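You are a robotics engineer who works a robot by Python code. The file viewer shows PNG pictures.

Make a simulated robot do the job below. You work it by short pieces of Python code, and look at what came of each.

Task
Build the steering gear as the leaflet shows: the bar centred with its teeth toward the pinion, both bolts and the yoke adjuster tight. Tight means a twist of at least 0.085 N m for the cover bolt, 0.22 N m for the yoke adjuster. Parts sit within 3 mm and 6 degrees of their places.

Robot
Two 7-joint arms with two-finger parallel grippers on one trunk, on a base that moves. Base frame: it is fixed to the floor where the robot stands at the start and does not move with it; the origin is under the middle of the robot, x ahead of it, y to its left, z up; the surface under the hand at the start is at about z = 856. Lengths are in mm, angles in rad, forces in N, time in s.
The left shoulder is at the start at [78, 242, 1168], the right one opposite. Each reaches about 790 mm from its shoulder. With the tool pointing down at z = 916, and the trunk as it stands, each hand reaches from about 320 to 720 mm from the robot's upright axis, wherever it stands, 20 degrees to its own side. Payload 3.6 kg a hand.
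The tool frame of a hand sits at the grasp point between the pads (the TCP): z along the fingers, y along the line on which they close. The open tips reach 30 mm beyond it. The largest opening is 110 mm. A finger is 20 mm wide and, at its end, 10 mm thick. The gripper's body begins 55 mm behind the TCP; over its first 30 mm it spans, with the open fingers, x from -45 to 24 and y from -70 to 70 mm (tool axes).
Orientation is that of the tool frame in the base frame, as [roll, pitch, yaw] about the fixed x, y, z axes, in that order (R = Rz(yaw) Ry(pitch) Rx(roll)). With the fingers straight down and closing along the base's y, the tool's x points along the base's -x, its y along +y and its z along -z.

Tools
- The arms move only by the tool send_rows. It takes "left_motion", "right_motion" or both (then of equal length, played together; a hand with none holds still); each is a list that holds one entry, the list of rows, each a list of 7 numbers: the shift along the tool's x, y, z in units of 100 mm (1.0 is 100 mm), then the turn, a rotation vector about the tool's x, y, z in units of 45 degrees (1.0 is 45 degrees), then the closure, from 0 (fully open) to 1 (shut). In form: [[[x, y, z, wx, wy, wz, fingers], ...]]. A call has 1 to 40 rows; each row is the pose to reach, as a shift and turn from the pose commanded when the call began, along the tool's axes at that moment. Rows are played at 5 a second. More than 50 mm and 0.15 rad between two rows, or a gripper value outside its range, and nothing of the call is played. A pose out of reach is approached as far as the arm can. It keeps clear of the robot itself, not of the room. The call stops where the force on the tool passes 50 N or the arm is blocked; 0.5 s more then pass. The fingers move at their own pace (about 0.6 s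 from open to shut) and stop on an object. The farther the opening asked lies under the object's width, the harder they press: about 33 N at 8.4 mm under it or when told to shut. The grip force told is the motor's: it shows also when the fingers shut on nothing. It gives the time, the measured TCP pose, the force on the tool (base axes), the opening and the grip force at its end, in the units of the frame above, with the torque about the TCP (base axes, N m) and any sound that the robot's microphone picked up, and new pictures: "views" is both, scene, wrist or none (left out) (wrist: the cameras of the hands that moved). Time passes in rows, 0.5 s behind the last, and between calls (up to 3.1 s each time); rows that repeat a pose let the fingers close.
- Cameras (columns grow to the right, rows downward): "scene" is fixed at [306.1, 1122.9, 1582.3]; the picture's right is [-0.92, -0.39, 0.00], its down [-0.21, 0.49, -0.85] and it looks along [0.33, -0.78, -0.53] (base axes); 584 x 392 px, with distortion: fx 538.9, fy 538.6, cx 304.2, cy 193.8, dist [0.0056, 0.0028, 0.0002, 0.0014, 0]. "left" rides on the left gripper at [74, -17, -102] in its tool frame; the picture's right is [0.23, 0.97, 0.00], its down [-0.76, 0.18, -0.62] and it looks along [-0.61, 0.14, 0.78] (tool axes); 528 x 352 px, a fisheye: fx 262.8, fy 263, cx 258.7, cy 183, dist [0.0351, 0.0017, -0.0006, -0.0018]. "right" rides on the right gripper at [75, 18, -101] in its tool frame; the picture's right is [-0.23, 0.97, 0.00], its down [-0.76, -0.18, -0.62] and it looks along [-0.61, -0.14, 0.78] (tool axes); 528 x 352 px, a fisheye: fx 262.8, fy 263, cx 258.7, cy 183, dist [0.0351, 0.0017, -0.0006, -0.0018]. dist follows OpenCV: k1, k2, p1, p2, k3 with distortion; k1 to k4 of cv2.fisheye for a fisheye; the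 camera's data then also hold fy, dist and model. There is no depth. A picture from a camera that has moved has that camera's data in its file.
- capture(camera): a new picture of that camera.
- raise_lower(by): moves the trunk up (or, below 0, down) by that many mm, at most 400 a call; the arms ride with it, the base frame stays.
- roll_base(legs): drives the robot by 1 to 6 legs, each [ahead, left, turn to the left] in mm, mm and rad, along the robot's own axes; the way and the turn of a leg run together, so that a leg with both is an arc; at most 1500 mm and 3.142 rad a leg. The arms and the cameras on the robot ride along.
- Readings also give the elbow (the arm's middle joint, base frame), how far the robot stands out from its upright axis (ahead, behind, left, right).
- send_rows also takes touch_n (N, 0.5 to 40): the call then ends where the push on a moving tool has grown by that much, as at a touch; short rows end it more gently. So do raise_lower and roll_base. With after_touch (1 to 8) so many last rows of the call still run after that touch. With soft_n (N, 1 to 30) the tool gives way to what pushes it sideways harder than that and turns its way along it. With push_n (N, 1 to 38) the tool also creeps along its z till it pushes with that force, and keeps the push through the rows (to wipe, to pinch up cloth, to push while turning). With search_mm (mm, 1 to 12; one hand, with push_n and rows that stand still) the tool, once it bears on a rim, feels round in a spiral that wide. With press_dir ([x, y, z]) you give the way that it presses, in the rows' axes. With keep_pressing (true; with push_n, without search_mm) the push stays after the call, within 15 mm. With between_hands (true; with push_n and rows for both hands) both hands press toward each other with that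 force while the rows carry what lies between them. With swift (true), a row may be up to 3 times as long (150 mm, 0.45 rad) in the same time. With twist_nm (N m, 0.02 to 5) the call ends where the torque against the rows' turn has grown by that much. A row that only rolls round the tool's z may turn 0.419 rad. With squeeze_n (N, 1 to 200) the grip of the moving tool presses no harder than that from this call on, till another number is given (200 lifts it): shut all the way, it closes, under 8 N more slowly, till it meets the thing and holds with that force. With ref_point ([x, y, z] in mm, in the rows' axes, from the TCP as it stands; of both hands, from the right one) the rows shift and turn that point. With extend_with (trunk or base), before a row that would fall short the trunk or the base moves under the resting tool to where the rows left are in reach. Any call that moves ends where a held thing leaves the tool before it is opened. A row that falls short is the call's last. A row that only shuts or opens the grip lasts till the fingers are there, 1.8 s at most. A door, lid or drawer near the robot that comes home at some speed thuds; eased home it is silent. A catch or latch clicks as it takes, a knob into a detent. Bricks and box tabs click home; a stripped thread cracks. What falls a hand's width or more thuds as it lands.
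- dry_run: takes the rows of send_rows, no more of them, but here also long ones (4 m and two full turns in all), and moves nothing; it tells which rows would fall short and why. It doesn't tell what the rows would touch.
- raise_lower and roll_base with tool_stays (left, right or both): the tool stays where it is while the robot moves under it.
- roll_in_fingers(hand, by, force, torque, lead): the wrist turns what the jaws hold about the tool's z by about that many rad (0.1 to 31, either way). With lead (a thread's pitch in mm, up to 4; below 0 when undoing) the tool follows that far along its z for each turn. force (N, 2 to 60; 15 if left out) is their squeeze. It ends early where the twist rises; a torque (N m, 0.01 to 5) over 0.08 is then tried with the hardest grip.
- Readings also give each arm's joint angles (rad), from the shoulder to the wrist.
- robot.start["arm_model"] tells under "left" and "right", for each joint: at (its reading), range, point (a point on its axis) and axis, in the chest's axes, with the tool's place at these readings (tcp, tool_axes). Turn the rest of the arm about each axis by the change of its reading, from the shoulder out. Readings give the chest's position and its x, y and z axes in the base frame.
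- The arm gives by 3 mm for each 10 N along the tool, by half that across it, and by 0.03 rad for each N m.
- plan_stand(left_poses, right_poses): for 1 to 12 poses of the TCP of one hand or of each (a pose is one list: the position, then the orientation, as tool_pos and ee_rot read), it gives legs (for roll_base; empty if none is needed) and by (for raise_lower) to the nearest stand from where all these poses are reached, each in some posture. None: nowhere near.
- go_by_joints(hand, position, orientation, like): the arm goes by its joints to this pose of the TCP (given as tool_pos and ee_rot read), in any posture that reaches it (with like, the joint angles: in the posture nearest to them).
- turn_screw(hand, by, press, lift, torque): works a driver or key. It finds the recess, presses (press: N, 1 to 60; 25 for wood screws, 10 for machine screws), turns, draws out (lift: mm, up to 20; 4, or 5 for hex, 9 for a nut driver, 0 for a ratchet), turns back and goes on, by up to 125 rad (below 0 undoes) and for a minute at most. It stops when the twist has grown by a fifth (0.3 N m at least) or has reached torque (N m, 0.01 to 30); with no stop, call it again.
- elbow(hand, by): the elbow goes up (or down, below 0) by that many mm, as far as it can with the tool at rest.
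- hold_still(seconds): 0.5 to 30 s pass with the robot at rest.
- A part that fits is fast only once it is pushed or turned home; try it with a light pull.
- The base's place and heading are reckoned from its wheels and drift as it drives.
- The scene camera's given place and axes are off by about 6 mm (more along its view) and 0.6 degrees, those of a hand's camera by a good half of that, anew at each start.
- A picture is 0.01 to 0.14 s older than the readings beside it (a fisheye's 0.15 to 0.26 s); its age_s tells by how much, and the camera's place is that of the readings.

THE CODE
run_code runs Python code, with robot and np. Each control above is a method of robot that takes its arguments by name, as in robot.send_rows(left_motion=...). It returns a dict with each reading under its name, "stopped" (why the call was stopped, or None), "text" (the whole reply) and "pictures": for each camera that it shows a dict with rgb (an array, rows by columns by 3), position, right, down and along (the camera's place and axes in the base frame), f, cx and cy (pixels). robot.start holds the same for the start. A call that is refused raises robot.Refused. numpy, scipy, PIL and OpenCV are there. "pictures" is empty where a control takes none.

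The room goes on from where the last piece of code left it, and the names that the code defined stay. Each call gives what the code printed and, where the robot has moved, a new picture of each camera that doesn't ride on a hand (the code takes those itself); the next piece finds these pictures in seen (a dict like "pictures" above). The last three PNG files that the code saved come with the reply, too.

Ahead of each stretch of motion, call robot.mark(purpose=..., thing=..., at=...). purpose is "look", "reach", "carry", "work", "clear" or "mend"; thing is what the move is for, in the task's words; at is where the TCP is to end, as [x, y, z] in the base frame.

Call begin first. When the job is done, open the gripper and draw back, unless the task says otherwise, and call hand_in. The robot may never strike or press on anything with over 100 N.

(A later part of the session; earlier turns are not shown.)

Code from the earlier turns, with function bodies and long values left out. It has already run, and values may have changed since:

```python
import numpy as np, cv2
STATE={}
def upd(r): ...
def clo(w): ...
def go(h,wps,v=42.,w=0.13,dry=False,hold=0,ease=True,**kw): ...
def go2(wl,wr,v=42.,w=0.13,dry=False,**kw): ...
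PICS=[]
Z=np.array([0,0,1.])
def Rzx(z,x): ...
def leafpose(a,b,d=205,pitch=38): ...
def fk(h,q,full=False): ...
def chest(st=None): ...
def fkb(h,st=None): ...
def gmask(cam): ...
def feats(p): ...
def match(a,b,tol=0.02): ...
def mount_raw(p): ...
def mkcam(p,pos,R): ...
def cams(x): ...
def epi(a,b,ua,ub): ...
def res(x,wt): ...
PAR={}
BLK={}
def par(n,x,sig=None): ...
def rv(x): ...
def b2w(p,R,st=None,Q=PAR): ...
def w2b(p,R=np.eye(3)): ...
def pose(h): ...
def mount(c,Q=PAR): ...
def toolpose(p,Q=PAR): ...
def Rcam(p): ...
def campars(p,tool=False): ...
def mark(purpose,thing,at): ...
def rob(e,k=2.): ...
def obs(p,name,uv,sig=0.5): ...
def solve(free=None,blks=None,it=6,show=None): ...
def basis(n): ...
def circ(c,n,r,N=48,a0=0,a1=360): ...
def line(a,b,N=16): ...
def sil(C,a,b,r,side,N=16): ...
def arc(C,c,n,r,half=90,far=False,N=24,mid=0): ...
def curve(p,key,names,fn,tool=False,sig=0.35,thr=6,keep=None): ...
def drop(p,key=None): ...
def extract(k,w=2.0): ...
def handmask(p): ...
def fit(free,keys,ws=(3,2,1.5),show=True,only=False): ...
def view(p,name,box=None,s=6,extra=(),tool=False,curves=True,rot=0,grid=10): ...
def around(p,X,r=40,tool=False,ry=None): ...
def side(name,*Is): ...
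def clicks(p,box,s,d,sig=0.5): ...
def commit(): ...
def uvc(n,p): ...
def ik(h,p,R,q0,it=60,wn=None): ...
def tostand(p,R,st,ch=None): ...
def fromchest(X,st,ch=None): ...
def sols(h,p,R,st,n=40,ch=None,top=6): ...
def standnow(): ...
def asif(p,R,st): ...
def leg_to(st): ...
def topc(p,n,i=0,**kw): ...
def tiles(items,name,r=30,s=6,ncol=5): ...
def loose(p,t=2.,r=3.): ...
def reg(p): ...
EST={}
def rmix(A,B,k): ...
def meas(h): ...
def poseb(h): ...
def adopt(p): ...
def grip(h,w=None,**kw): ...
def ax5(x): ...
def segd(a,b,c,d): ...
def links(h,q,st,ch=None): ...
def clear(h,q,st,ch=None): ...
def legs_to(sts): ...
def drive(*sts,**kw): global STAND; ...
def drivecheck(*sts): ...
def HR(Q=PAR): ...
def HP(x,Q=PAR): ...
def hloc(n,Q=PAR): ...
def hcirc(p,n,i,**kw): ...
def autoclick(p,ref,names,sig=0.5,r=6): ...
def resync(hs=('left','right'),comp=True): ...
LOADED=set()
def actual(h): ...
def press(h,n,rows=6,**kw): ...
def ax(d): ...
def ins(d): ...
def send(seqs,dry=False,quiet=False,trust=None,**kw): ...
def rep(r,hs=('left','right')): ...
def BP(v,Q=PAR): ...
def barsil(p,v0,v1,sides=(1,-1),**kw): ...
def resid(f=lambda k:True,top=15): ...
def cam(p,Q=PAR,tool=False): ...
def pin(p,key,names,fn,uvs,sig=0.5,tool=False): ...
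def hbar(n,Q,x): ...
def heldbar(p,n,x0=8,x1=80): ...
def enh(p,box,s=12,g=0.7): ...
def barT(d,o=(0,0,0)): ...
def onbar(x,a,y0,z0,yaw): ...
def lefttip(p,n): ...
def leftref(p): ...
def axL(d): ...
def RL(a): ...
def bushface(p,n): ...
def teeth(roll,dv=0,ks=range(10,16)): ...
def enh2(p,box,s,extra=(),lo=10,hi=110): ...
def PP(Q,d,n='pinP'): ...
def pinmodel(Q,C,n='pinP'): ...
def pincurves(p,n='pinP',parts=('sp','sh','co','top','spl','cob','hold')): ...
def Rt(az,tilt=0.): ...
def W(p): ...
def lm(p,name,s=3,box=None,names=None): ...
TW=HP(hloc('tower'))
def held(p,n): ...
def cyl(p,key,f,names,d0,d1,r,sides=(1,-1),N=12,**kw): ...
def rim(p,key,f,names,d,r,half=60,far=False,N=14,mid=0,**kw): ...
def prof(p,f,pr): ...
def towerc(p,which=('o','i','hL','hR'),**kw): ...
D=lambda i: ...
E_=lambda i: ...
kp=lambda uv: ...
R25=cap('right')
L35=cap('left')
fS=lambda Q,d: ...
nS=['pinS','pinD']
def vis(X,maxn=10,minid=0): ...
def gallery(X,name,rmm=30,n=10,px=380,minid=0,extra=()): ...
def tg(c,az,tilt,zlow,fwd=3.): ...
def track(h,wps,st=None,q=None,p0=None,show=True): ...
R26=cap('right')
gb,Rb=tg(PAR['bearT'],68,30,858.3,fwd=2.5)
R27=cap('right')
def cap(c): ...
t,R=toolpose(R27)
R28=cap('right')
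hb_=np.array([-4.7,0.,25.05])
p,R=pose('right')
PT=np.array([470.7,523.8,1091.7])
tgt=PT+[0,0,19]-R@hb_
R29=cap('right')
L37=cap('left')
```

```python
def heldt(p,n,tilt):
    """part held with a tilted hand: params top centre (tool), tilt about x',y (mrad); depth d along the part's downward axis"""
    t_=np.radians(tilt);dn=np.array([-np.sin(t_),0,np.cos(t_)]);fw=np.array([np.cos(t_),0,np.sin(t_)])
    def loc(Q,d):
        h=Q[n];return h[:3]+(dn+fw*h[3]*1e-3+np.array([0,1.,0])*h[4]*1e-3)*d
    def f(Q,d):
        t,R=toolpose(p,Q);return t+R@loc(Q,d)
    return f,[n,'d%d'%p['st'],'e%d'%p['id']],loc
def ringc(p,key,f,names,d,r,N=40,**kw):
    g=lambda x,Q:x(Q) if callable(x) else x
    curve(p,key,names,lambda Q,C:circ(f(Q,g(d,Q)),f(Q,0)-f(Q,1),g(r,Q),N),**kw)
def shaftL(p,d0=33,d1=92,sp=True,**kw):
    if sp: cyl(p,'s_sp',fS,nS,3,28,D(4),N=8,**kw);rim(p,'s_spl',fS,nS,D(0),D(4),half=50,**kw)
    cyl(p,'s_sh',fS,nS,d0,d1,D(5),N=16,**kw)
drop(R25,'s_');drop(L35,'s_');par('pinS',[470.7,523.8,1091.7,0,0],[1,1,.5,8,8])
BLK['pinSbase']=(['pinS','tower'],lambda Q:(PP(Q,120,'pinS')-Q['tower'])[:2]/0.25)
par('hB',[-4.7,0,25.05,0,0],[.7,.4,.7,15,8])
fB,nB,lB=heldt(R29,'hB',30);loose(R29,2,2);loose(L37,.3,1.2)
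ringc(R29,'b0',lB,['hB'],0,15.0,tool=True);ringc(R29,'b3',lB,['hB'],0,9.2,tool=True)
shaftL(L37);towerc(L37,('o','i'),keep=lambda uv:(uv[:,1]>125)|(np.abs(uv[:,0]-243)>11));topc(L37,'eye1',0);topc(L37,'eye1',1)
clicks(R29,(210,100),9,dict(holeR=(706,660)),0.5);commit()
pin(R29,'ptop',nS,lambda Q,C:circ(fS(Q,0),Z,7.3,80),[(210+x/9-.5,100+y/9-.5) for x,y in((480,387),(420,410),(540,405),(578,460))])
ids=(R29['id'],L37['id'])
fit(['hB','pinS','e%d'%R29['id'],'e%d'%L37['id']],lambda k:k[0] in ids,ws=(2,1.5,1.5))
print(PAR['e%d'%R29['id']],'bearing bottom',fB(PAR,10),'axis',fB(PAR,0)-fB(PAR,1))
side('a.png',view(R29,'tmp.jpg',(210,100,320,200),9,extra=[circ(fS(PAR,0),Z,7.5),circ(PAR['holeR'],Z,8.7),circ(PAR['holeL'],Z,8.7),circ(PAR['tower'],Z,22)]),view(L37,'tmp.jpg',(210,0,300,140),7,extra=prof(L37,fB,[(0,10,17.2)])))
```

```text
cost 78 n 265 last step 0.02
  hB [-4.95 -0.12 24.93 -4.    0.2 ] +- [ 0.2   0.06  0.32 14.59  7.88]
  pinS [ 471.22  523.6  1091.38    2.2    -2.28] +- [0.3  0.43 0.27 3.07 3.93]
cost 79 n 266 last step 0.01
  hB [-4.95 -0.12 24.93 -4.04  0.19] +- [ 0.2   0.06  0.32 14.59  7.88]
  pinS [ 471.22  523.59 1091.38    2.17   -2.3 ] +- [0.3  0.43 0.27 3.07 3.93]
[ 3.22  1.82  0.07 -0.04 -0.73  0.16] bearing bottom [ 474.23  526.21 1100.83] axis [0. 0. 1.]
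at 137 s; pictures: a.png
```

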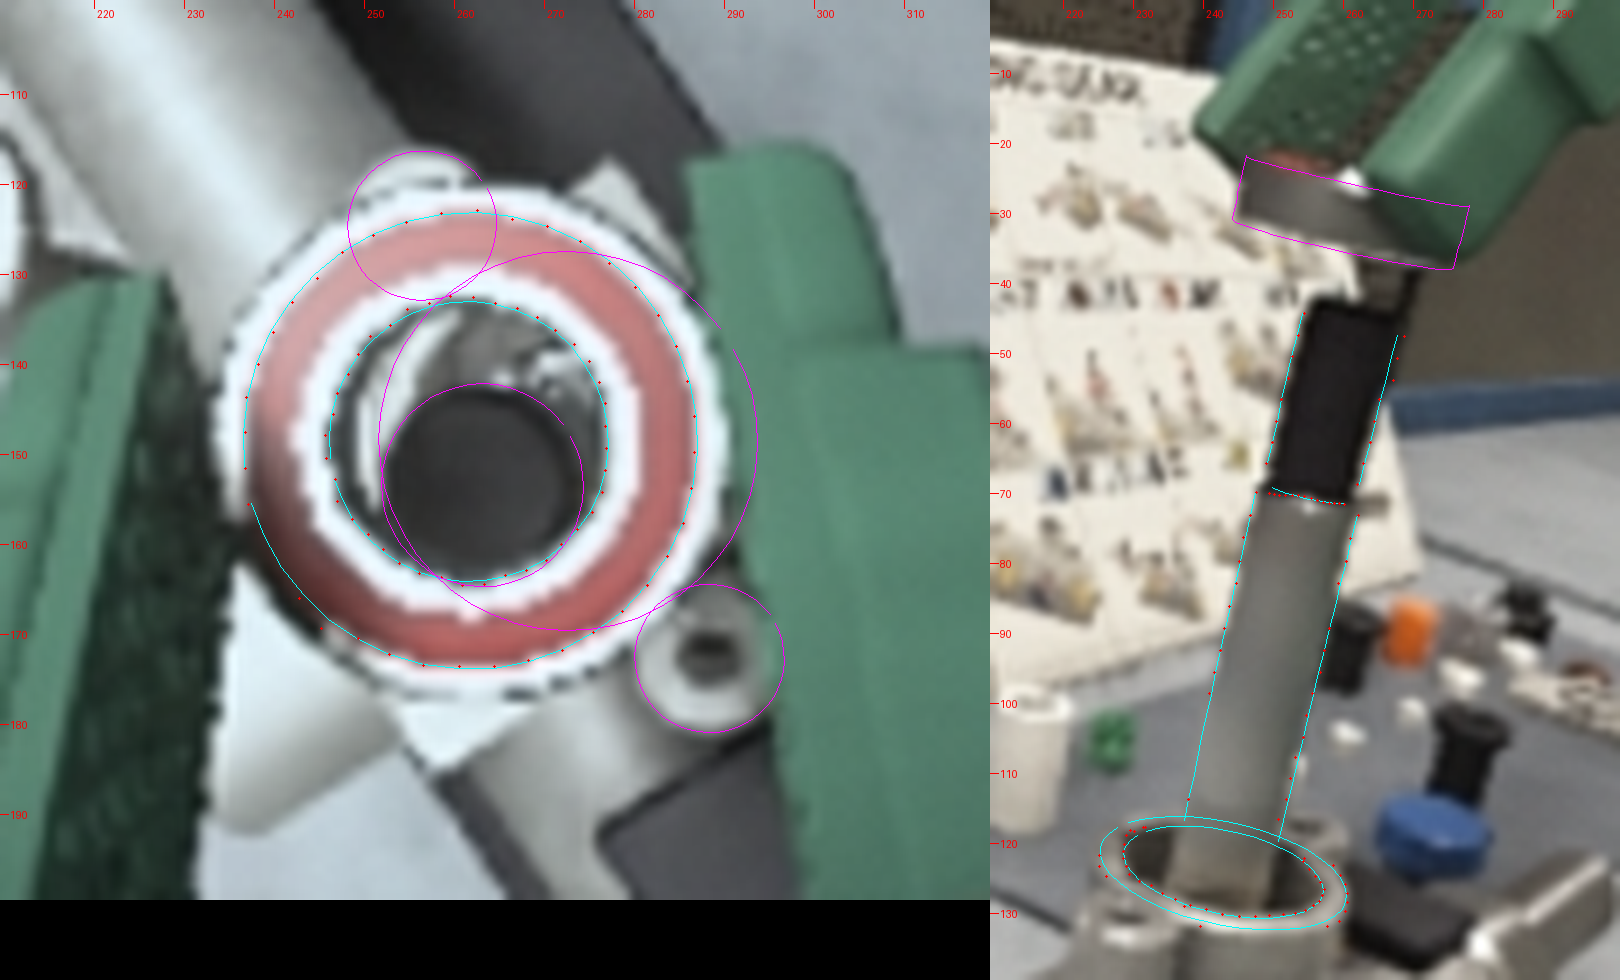

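```python
R30=cap('right');print(R30.get('age_s'),R29.get('age_s'))
side('a.png',view(R29,'tmp.jpg',(230,110,310,190),9,curves=False),view(R30,'tmp.jpg',(230,110,310,190),9,curves=False))
print(fkb('right')[0],meas('right')[0],w2b(*toolpose(R29))[0],EST['right'][0])
```

```text
0.192 0.192
[ 618.87  316.4  1133.3 ] [ 619.3  315.2 1134.4] [ 620.97  314.39 1134.3 ] [ 617.3   313.88 1134.22]
at 137 s; pictures: a.png
```

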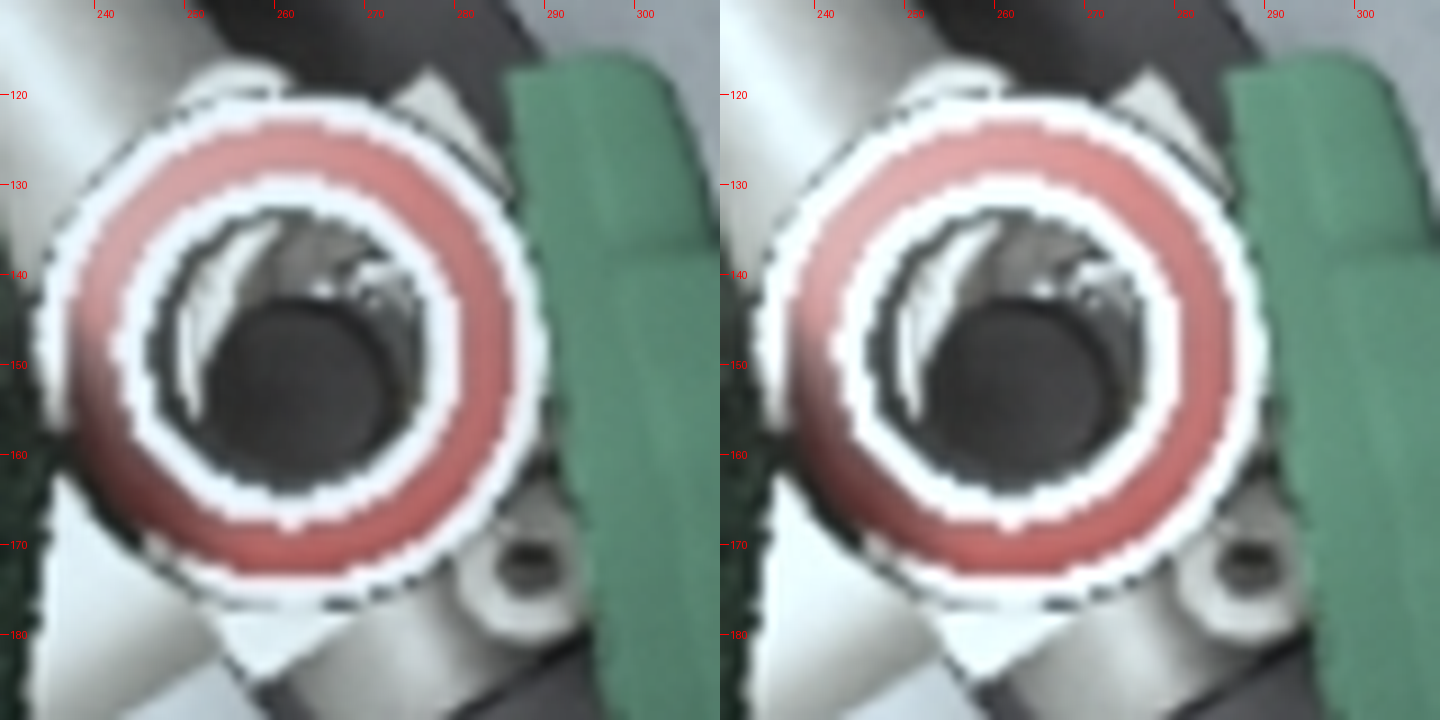

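```python
adopt(R29);p,R=pose('right');d=(fS(PAR,0)-fB(PAR,10))*[1,1,0];print(d)
r=go('right',[(p+d+[0,0,-6],R,None)],v=6,ease=False)
R31=cap('right');L38=cap('left')
view(R31,'a.png',(230,110,310,190),12,extra=[circ(fS(PAR,0),Z,7.5),circ(PAR['holeR'],Z,3.5)])
```

```text
[-3.01 -2.61 -0.  ]
  [right] read [ 466.17  515.05 1129.39] est [ 468.16  515.89 1128.94] miss [-2.23 -0.9   0.5 ] [ 0.19 -0.01  0.05] F [-0.06 -0.13 -1.6 ]
t 137.9 stopped: None
  right F [-0.06 -0.13 -1.6 ] T [-0.02  0.03 -0.01] w 32.8 gf 33.1 q [ 1.73  0.71 -1.13  1.95 -2.33  1.89  0.03]
at 138 s; pictures: scene, a.png
```

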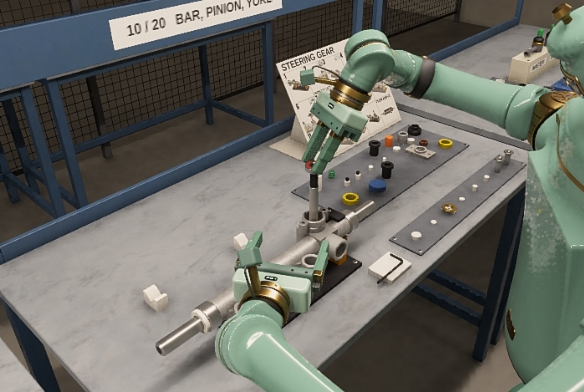

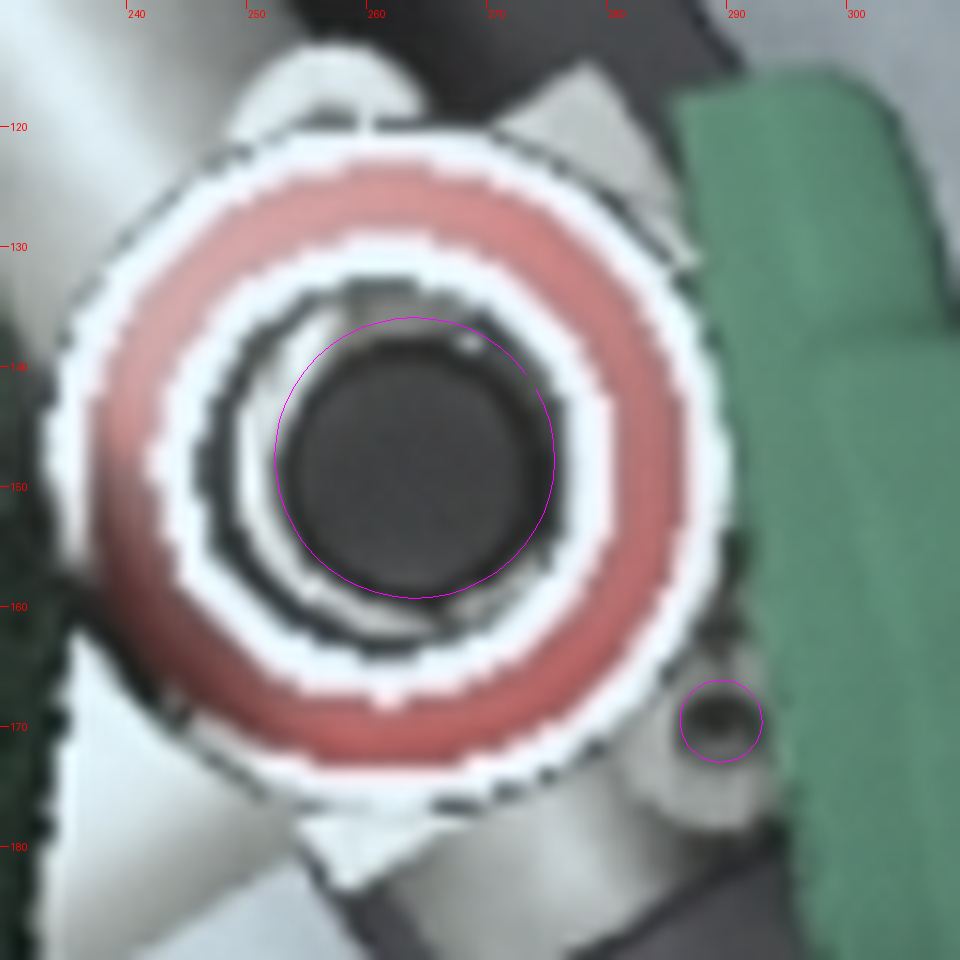

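```python
fB,nB,lB=heldt(R31,'hB',30);loose(R31,1.2,1.)
curve(R31,'ptop',nS,lambda Q,C:circ(fS(Q,0),Z,7.3,30))
clicks(R31,(230,110),12,dict(holeR=(718,716)),0.5);commit()
fit(['pinS','e%d'%R31['id']],lambda k:k[0]==R31['id'],ws=(2,1.5,1.))
adopt(R31);p,R=pose('right');b=fB(PAR,10);print(b,PAR['e%d'%R31['id']])
d=(fS(PAR,0)-b)*[1,1,0];d2=(PAR['tower']-b)*[1,1,0];print(d,d2)
r=go('right',[(p+d+[0,0,-4],R,None),(p+d2+[0,0,990.3-b[2]],R,None)],v=5,ease=False,touch_n=6)
R32=cap('right');L39=cap('left')
print('bearing bottom z',b[2]+actual('right')[0][2]-p[2])
side('a.png',view(R32,'tmp.jpg',(200,90,330,210),7),view(L39,'tmp.jpg',(205,30,305,160),7))
```

```text
cost 22 n 88 last step 0.00
  pinS [ 471.21  523.5  1091.39    1.87   -3.11] +- [0.15 0.2  0.23 2.3  2.55]
[ 471.6   523.95 1094.9 ] [ 0.61  0.44  0.02 -0.23  0.14 -0.05]
[-0.4  -0.45 -0.  ] [-0.88 -0.17 -0.  ]
  [right] read [ 465.39  516.36 1024.6 ] est [ 467.14  516.22 1024.43] miss [-2.51  0.24  0.23] [ 0.14 -0.06  0.13] F [0.54 0.84 1.9 ]
t 142.6 stopped: None
  right F [0.54 0.84 1.9 ] T [ 0.05 -0.04  0.01] w 32.8 gf 33.3 q [ 1.49  0.76 -1.2   2.05 -2.47  1.69  0.14]
bearing bottom z 990.5308041565722
at 143 s; pictures: scene, a.png
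```

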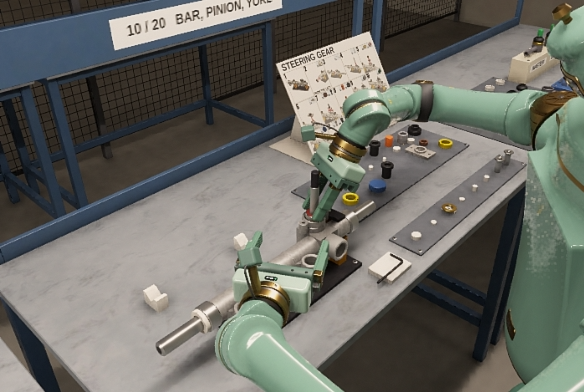

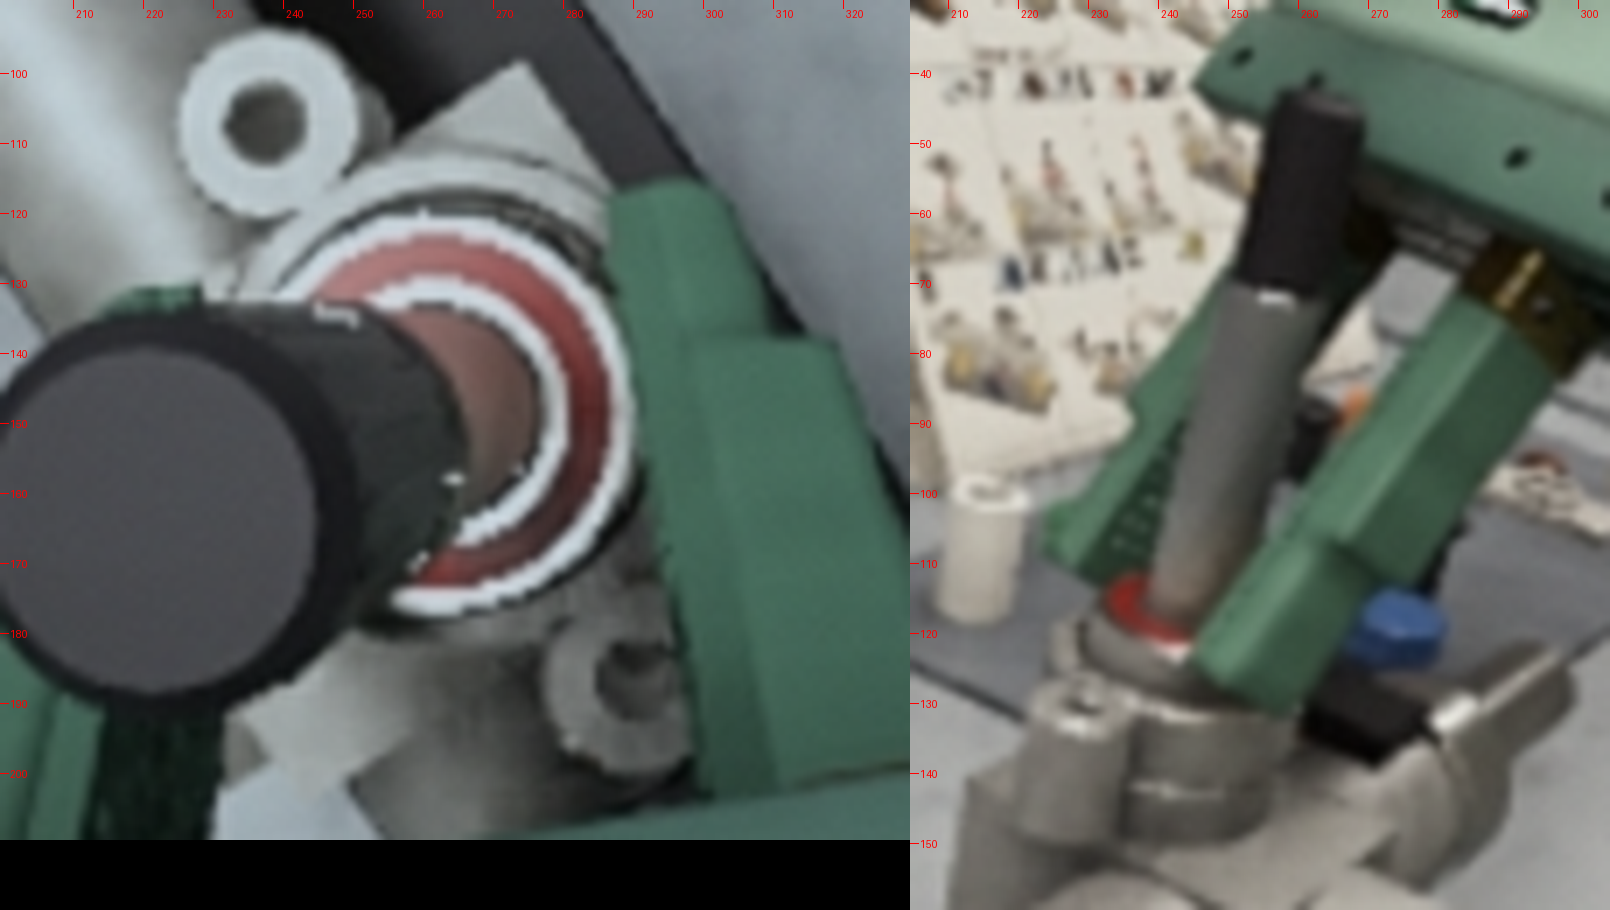

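```python
mark('clear','bearing',pose('right')[0])
p,R=pose('right')
r=send({'right':[(p,R,clo(44))]*2})
R33=cap('right');L40=cap('left')
side('a.png',view(R33,'tmp.jpg',(200,90,330,210),7),view(L40,'tmp.jpg',(205,30,305,160),7))
```

```text
[right] read [ 466.08  514.6  1024.99] est [ 467.14  516.22 1024.43] miss [-1.08 -1.61  0.56] [-0.13 -0.17 -0.12] F [ 0.97 -0.59  1.28]
t 143.4 stopped: None
  right F [ 2.27 -1.49  0.  ] T [-0.07 -0.05 -0.02] w 44.2 gf 1.3 q [ 1.49  0.76 -1.2   2.05 -2.47  1.7   0.14]
at 143 s; pictures: scene, a.png
```

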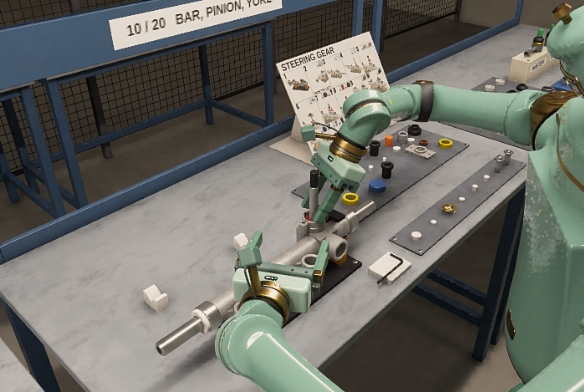

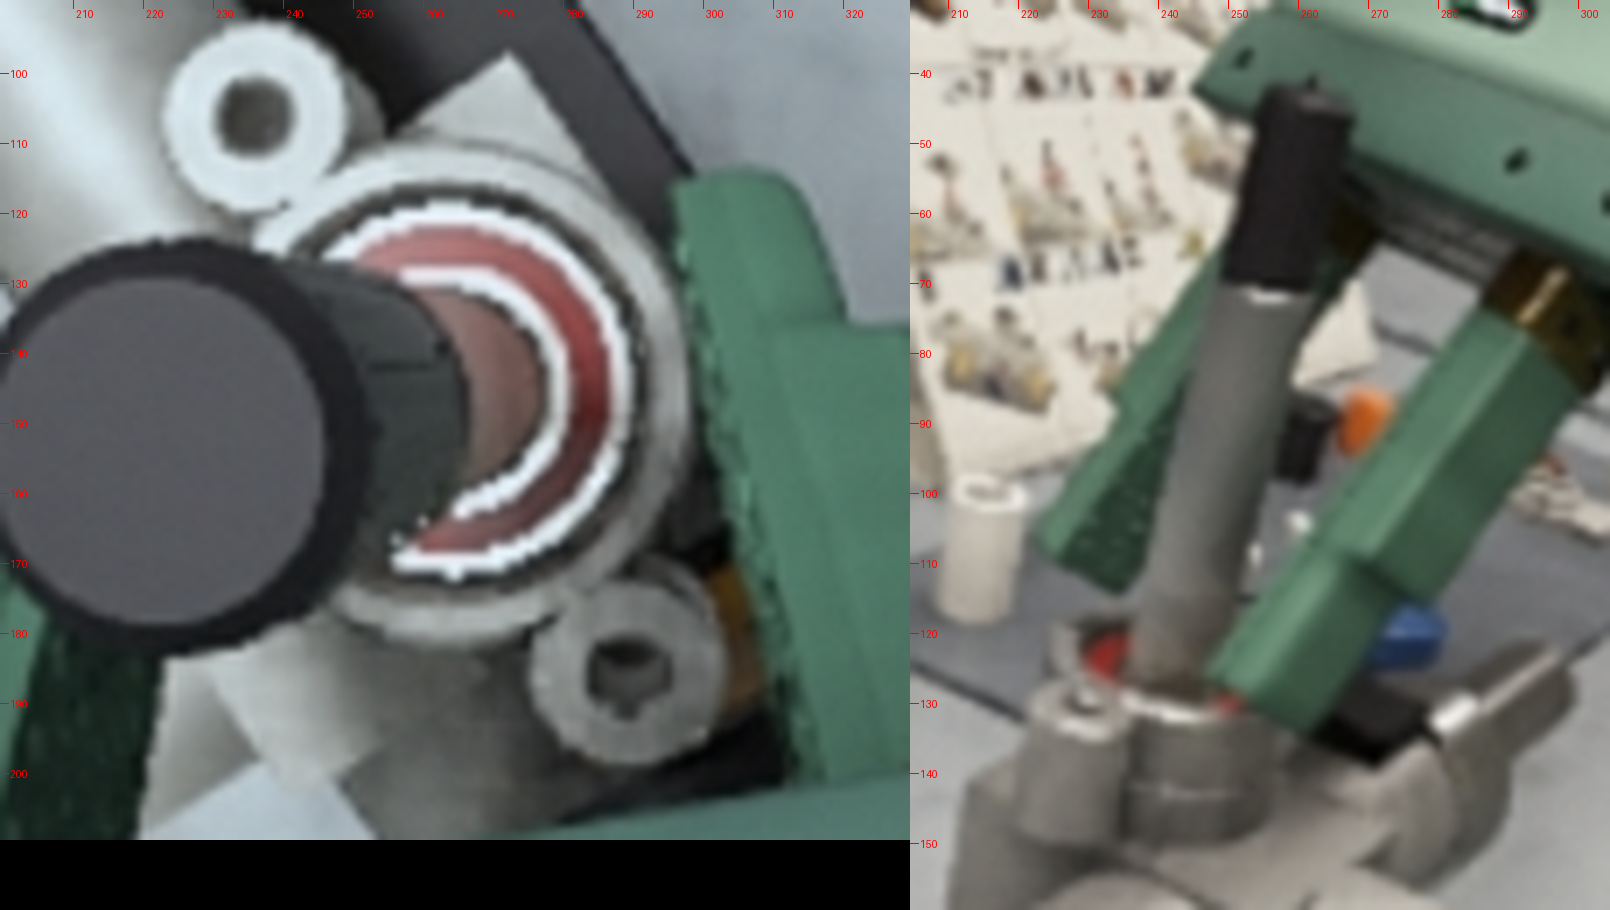

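```python
par('bearS',[470.7,523.8,988.5],[.5,.5,3]);loose(R33,1.2,1.5)
curve(R33,'bs0',['bearS'],lambda Q,C:circ(Q['bearS'],Z,15.0,60),keep=lambda uv:(uv[:,0]>262)|((uv[:,1]<126)&(uv[:,0]>250)))
towerc(R33,('hL','hR'));towerc(R33,('o',),keep=lambda uv:(uv[:,0]>255)&(uv[:,1]<165))
fit(['bearS','e%d'%R33['id']],lambda k:k[0]==R33['id'],ws=(2,1.5,1.));print(PAR['e%d'%R33['id']])
side('a.png',view(R33,'tmp.jpg',(215,90,310,200),8),view(L40,'tmp.jpg',(215,105,270,150),18,extra=[circ(TW-[0,0,3.2],Z,15),circ(TW-[0,0,3.2],Z,17.3),circ(TW,Z,22),circ(TW,Z,18)]))
print(PAR['gold'],PAR['rgold'])
p,R=pose('right')
for az in (130,150,170):
    gg,Rg=tg(PAR['gold'],az,30,859.5)
    print(az)
    track('right',[(p+R@[-20,0,-35],R,None),(p+[0,-120,40],None if 0 else rmix(R,Rg,.3),None),(gg+[0,0,45],Rg,None),(gg,Rg,None),(gg+[50,200,200],Rg,None),(tg(TW,az,30,1105)[0],Rt(az,30),None),(tg(TW,az,30,993)[0],Rt(az,30),None)])
```

```text
cost 25 n 74 last step 0.04
  bearS [471.36 523.03 995.73] +- [0.15 0.15 1.16]
[ 0.03 -1.11 -1.15 -0.23 -0.03 -0.29]
[379.67 137.59 865.38] [16.78]
130
[ 454.  484. 1045.] margin (np.float64(0.35), 4, np.float64(0.0)) q [ 1.52  0.85 -1.15  2.16 -2.42  1.74  0.14] elbow [ 478.  124. 1127.] (25, 'palm', 'pinion')
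[ 467.  396. 1064.] margin (np.float64(0.3), 4, np.float64(0.0)) q [ 1.46  1.19 -1.02  2.21 -2.01  1.61 -0.38] elbow [ 446.   26. 1141.] (64, 'palm', 'pinion')
[386. 130. 935.] margin (np.float64(0.16), 4, np.float64(0.0)) q [ 1.1   2.05 -1.41  2.27 -1.36  1.25 -2.04] elbow [ 262. -116. 1239.] (112, 'palm', 'bench')
[386. 130. 890.] margin (np.float64(0.26), 4, np.float64(0.0)) q [ 1.07  1.97 -1.53  2.22 -1.39  1.11 -2.02] elbow [ 283. -112. 1223.] (67, 'palm', 'bench')
[ 436.  330. 1090.] margin (np.float64(0.21), 4, np.float64(0.0)) q [ 1.41  1.29 -0.88  2.11 -1.69  1.92 -1.39] elbow [ 429.   -2. 1147.] (87, 'palm', 'bench')
[ 477.  517. 1136.] margin (np.float64(0.46), 4, np.float64(0.0)) q [ 1.7   0.64 -1.07  1.53 -1.94  2.04 -1.37] elbow [ 484.  191. 1169.] (83, 'palm', 'pinion')
[ 477.  517. 1024.] margin (np.float64(0.87), 5, np.float64(0.0)) q [ 1.45  0.69 -1.07  1.63 -1.99  1.83 -1.34] elbow [ 479.  173. 1104.] (7, 'palm', 'pinion')
150
[ 454.  484. 1045.] margin (np.float64(0.35), 4, np.float64(0.0)) q [ 1.52  0.85 -1.15  2.16 -2.42  1.74  0.14] elbow [ 478.  124. 1127.] (25, 'palm', 'pinion')
[ 467.  396. 1064.] margin (np.float64(0.32), 4, np.float64(0.0)) q [ 1.46  1.18 -1.02  2.17 -1.95  1.61 -0.51] elbow [ 446.   26. 1141.] (60, 'palm', 'pinion')
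[388. 133. 935.] margin (np.float64(0.24), 4, np.float64(0.0)) q [ 1.06  1.94 -1.31  2.23 -1.49  1.48 -2.32] elbow [ 293. -108. 1224.] (109, 'palm', 'bar')
[388. 133. 890.] margin (np.float64(0.31), 4, np.float64(0.0)) q [ 1.03  1.86 -1.42  2.18 -1.52  1.34 -2.29] elbow [ 312. -102. 1208.] (67, 'palm', 'bench')
[ 438.  333. 1090.] margin (np.float64(0.29), 4, np.float64(0.0)) q [ 1.47  1.17 -0.94  1.99 -1.77  2.16 -1.83] elbow [ 448.   28. 1143.] (87, 'palm', 'bench')
[ 479.  519. 1136.] margin (np.float64(0.59), 4, np.float64(0.0)) q [ 1.75  0.55 -1.14  1.33 -1.97  2.25 -1.88] elbow [ 481.  220. 1181.] (79, 'palm', 'pinion')
[ 479.  519. 1024.] margin (np.float64(0.67), 6, np.float64(0.0)) q [ 1.5   0.59 -1.12  1.44 -2.    2.04 -1.83] elbow [ 479.  204. 1113.] (7, 'palm', 'pinion')
170
[ 454.  484. 1045.] margin (np.float64(0.35), 4, np.float64(0.0)) q [ 1.52  0.85 -1.15  2.16 -2.42  1.74  0.14] elbow [ 478.  124. 1127.] (25, 'palm', 'pinion')
[ 467.  396. 1064.] margin (np.float64(0.34), 4, np.float64(0.0)) q [ 1.47  1.18 -1.03  2.13 -1.89  1.62 -0.65] elbow [ 448.   28. 1141.] (57, 'palm', 'pinion')
[389. 136. 935.] margin (np.float64(0.3), 4, np.float64(0.0)) q [ 1.08  1.82 -1.26  2.21 -1.68  1.72 -2.58] elbow [ 321.  -98. 1202.] (98, 'palm', 'bar')
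[389. 136. 890.] margin (np.float64(0.32), 4, np.float64(0.0)) q [ 1.04  1.76 -1.36  2.16 -1.7   1.58 -2.54] elbow [ 335.  -91. 1188.] (67, 'palm', 'bench')
[ 439.  336. 1090.] margin (np.float64(0.33), 4, np.float64(0.0)) q [ 1.55  1.07 -1.04  1.89 -1.91  2.42 -2.28] elbow [ 462.   60. 1148.] (80, 'palm', 'bar')
[ 480.  522. 1136.] margin (np.float64(0.38), 6, np.float64(0.0)) q [ 1.84  0.45 -1.27  1.13 -2.05  2.49 -2.45] elbow [ 473.  252. 1203.] (67, 'palm', 'pinion')
[ 480.  522. 1024.] margin (np.float64(0.43), 6, np.float64(0.0)) q [ 1.58  0.49 -1.2   1.25 -2.09  2.27 -2.34] elbow [ 476.  240. 1129.] (7, 'palm', 'pinion')
at 143 s; pictures: a.png
```

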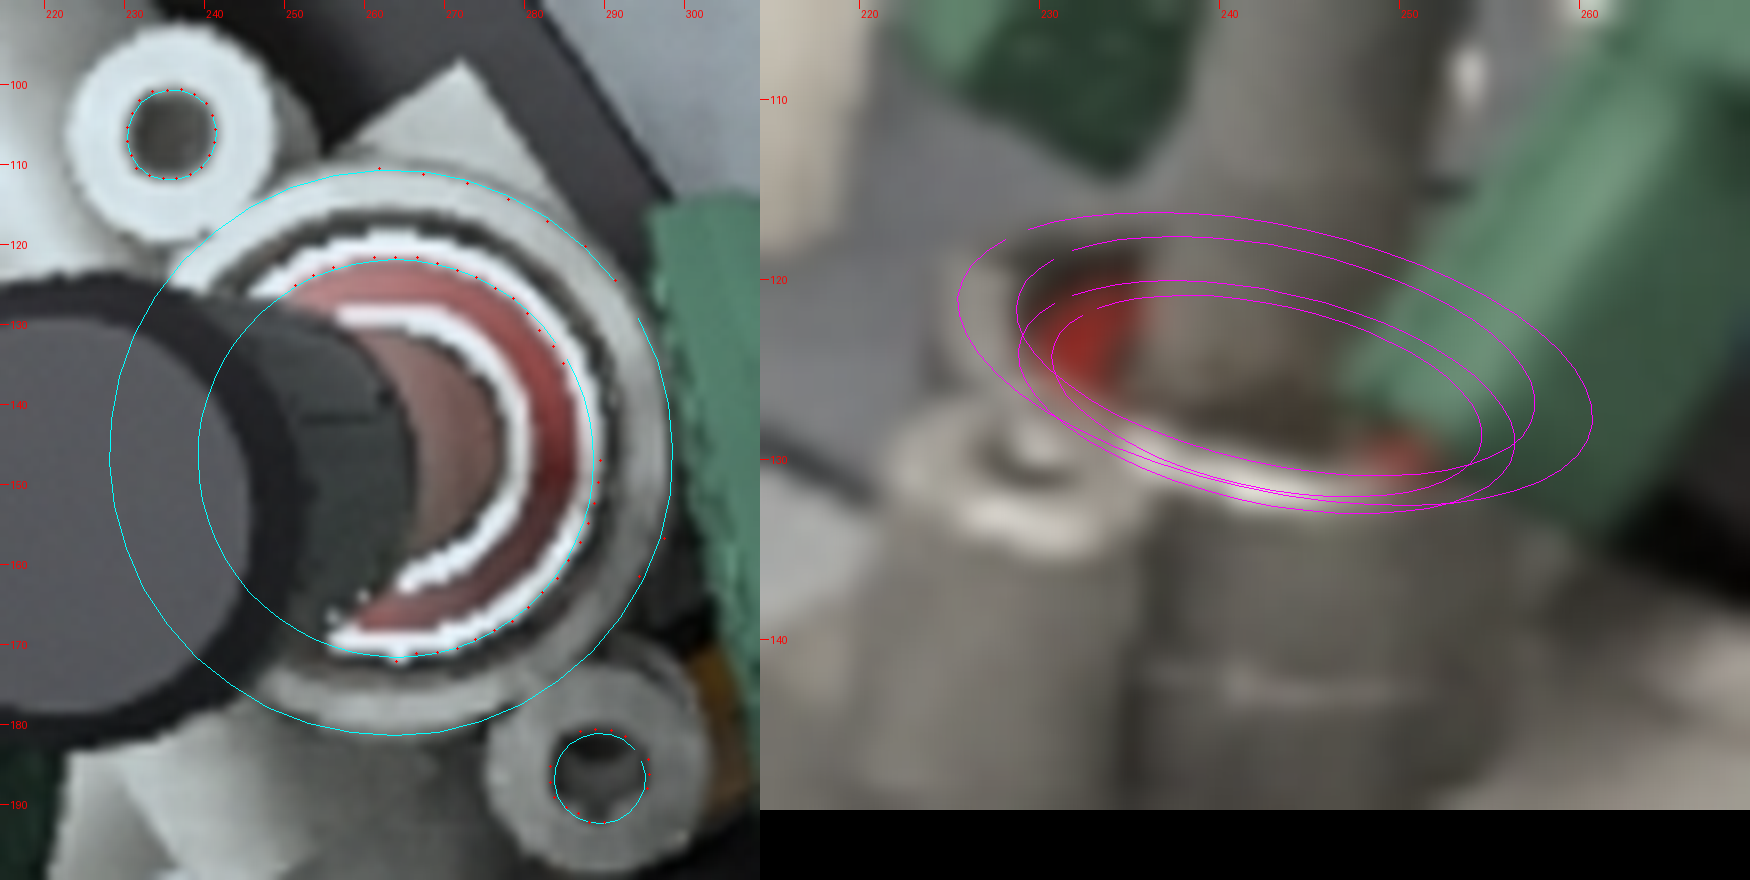

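```python
drop(R33,'bs0')
p,R=pose('right');gg,Rg=tg(PAR['gold'],152,30,859.5)
mark('reach','gold ring',gg)
r=go('right',[(p+R@[-18,0,-38],R,None),(p+[-5,-130,35],rmix(R,Rg,.25),None),(gg+[8,40,85],rmix(R,Rg,.92),None),(gg+[0,0,35],Rg,clo(50))],v=45,w=.14,hold=1)
R34=cap('right');L41=cap('left')
side('a.png',view(R34,'tmp.jpg',(120,20,400,230),4.5,curves=False,extra=[circ(PAR['gold'],Z,16.8)]),view(L41,'tmp.jpg',(215,105,270,150),11,extra=[circ(TW-[0,0,3.2],Z,15),circ(TW,Z,18)]))
```

```text
[right] read [384.89 131.37 923.95] est [387.05 132.63 924.83] miss [-3.12 -1.76 -1.26] [ 0.12  0.05 -0.14] F [ 0.44 -0.05  0.4 ]
t 147.0 stopped: None
  right F [ 0.44 -0.05  0.4 ] T [ 0.04 -0.04  0.  ] w 49.7 gf 0.0 q [ 1.1   1.91 -1.38  2.22 -1.53  1.48 -2.32]
at 147 s; pictures: scene, a.png
```

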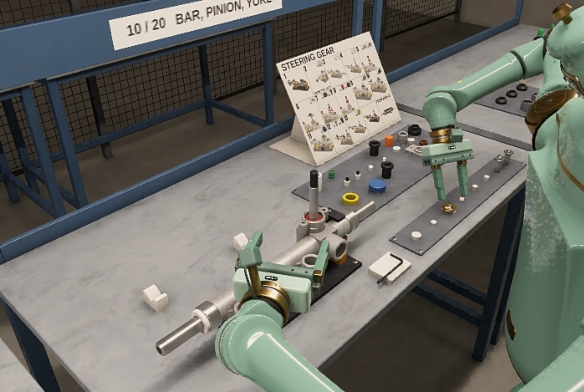

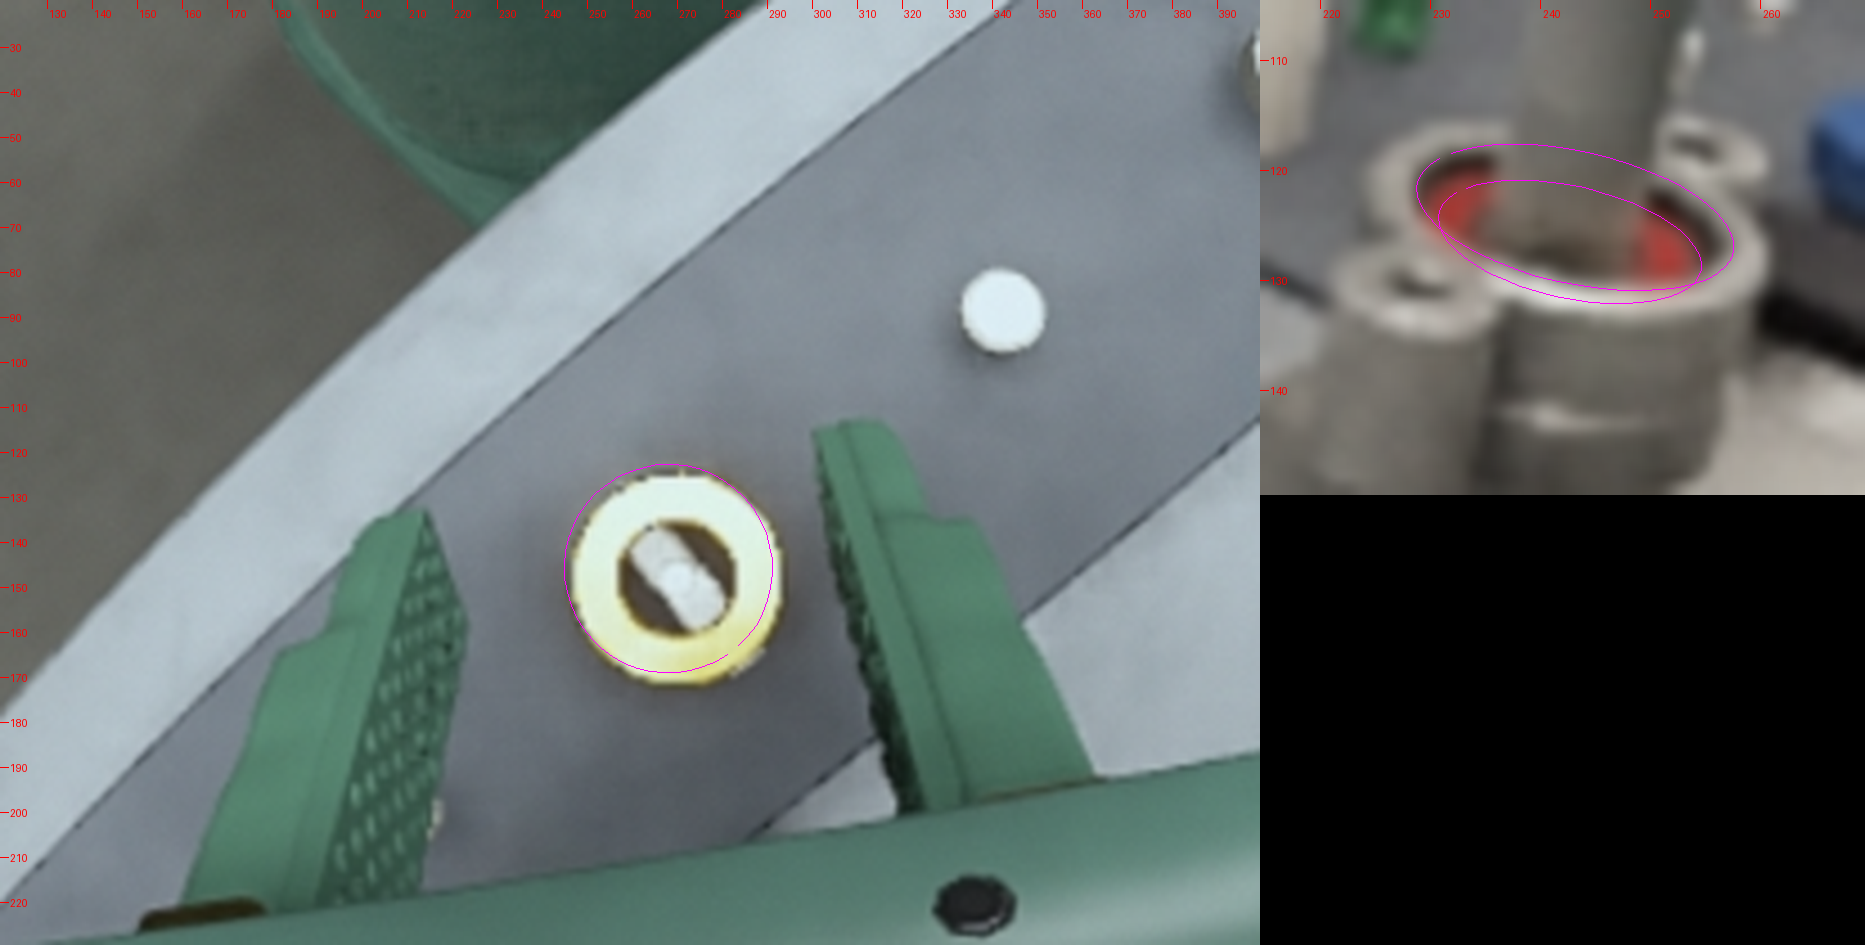

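```python
clicks(R34,(120,20),4.5,dict(t2b=(1003,310),gold=(678,578)),0.5);commit();loose(R34,1.5,1.2)
solve(['e%d'%R34['id']]);topc(R34,'gold',0)
fit(['e%d'%R34['id']],lambda k:k[0]==R34['id'],ws=(2,1.5,1.));print(PAR['e%d'%R34['id']],toolpose(R34)[0])
adopt(R34)
gg,Rg=tg(PAR['gold'],152,30,859.3,fwd=2)
r=go('right',[(gg,Rg,clo(45))],v=18)
R35=cap('right');loose(R35,.7,1);topc(R35,'gold',0)
fit(['e%d'%R35['id']],lambda k:k[0]==R35['id'],ws=(2,1.5,1.));print(PAR['e%d'%R35['id']]);t,R=toolpose(R35);print('in tool',R.T@(PAR['gold']-t))
view(R35,'a.png',(190,80,330,200),8)
```

```text
cost 9 n 43 last step 0.00
[-2.18 -0.09 -0.06 -0.04  0.06 -0.37] [384.87 132.54 924.77]
  [right] read [386.9  132.85 890.15] est [387.08 133.56 890.02] miss [-0.21 -0.79  0.15] [-0.36 -0.2  -0.14] F [-0.09 -0.04  0.2 ]
t 148.3 stopped: None
  right F [-0.09 -0.04  0.2 ] T [ 0.01 -0.03 -0.03] w 45.3 gf 0.1 q [ 1.06  1.85 -1.44  2.18 -1.56  1.36 -2.29]
cost 8 n 40 last step 0.01
[-0.5   0.48  0.64  0.03  0.04 -0.  ]
in tool [-5.88 -0.09 25.78]
at 148 s; pictures: scene, a.png
```

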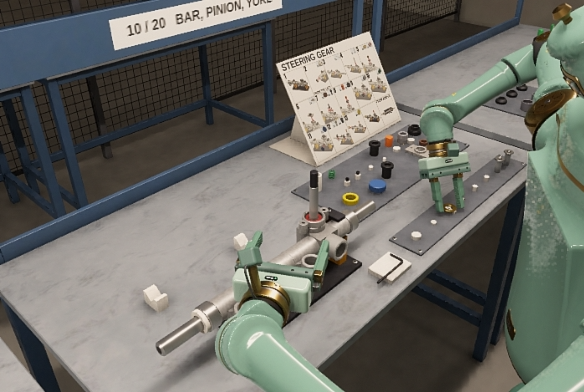

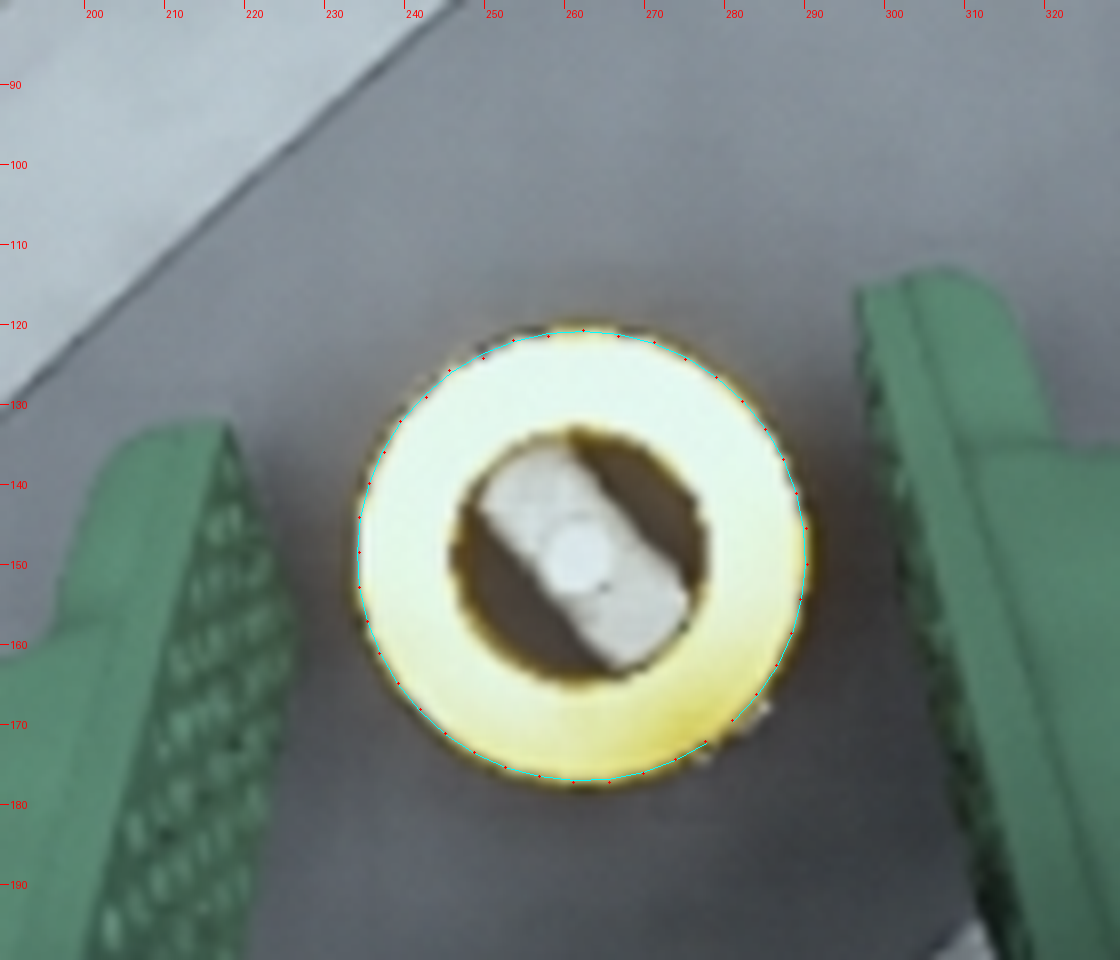

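```python
adopt(R35)
r=grip('right')
w=STATE['right_width']
if 28<w<36:
    hg=np.array([-5.9,0,25.8]);p,R=pose('right');R2=Rt(90,30);PT=fS(PAR,0)
    tgt=PT+[0,0,10]-R2@hg
    mark('carry','gold ring',TW+[0,0,6]-R2@hg)
    r=go('right',[(p+[0,3,45],R,None),(tgt+[-25,-130,0],rmix(R,R2,.75),None),(tgt+[0,-25,8],R2,None),(tgt,R2,None)],v=45,hold=1)
R36=cap('right');L42=cap('left')
side('a.png',view(R36,'tmp.jpg',(210,100,320,200),9,extra=[circ(PT,Z,7.5),circ(PAR['holeR'],Z,3.5)]),view(L42,'tmp.jpg',(210,0,300,140),7,extra=[circ(PT,Z,7.5)]))
```

```text
[right] read [386.92 133.07 890.55] est [386.61 133.95 890.65] miss [ 0.33 -0.97 -0.11] [-0.24 -0.07 -0.11] F [ 0.13 -0.13  0.95]
t 149.4 stopped: None
  right F [-0.4  -0.36  1.1 ] T [ 0.01 -0.03  0.01] w 33.6 gf 32.6 q [ 1.06  1.85 -1.44  2.18 -1.56  1.37 -2.29]
  [right] read [ 470.3   516.58 1126.1 ] est [ 470.93  515.97 1126.51] miss [-0.9   0.88 -0.59] [ 0.09 -0.14 -0.37] F [-0.32 -0.01  0.1 ]
t 152.7 stopped: None
  right F [-0.32 -0.01  0.1 ] T [-0.03 -0.01  0.  ] w 33.6 gf 33.0 q [ 1.66  0.73 -1.06  1.85 -2.15  1.83 -0.42]
at 153 s; pictures: scene, a.png
```

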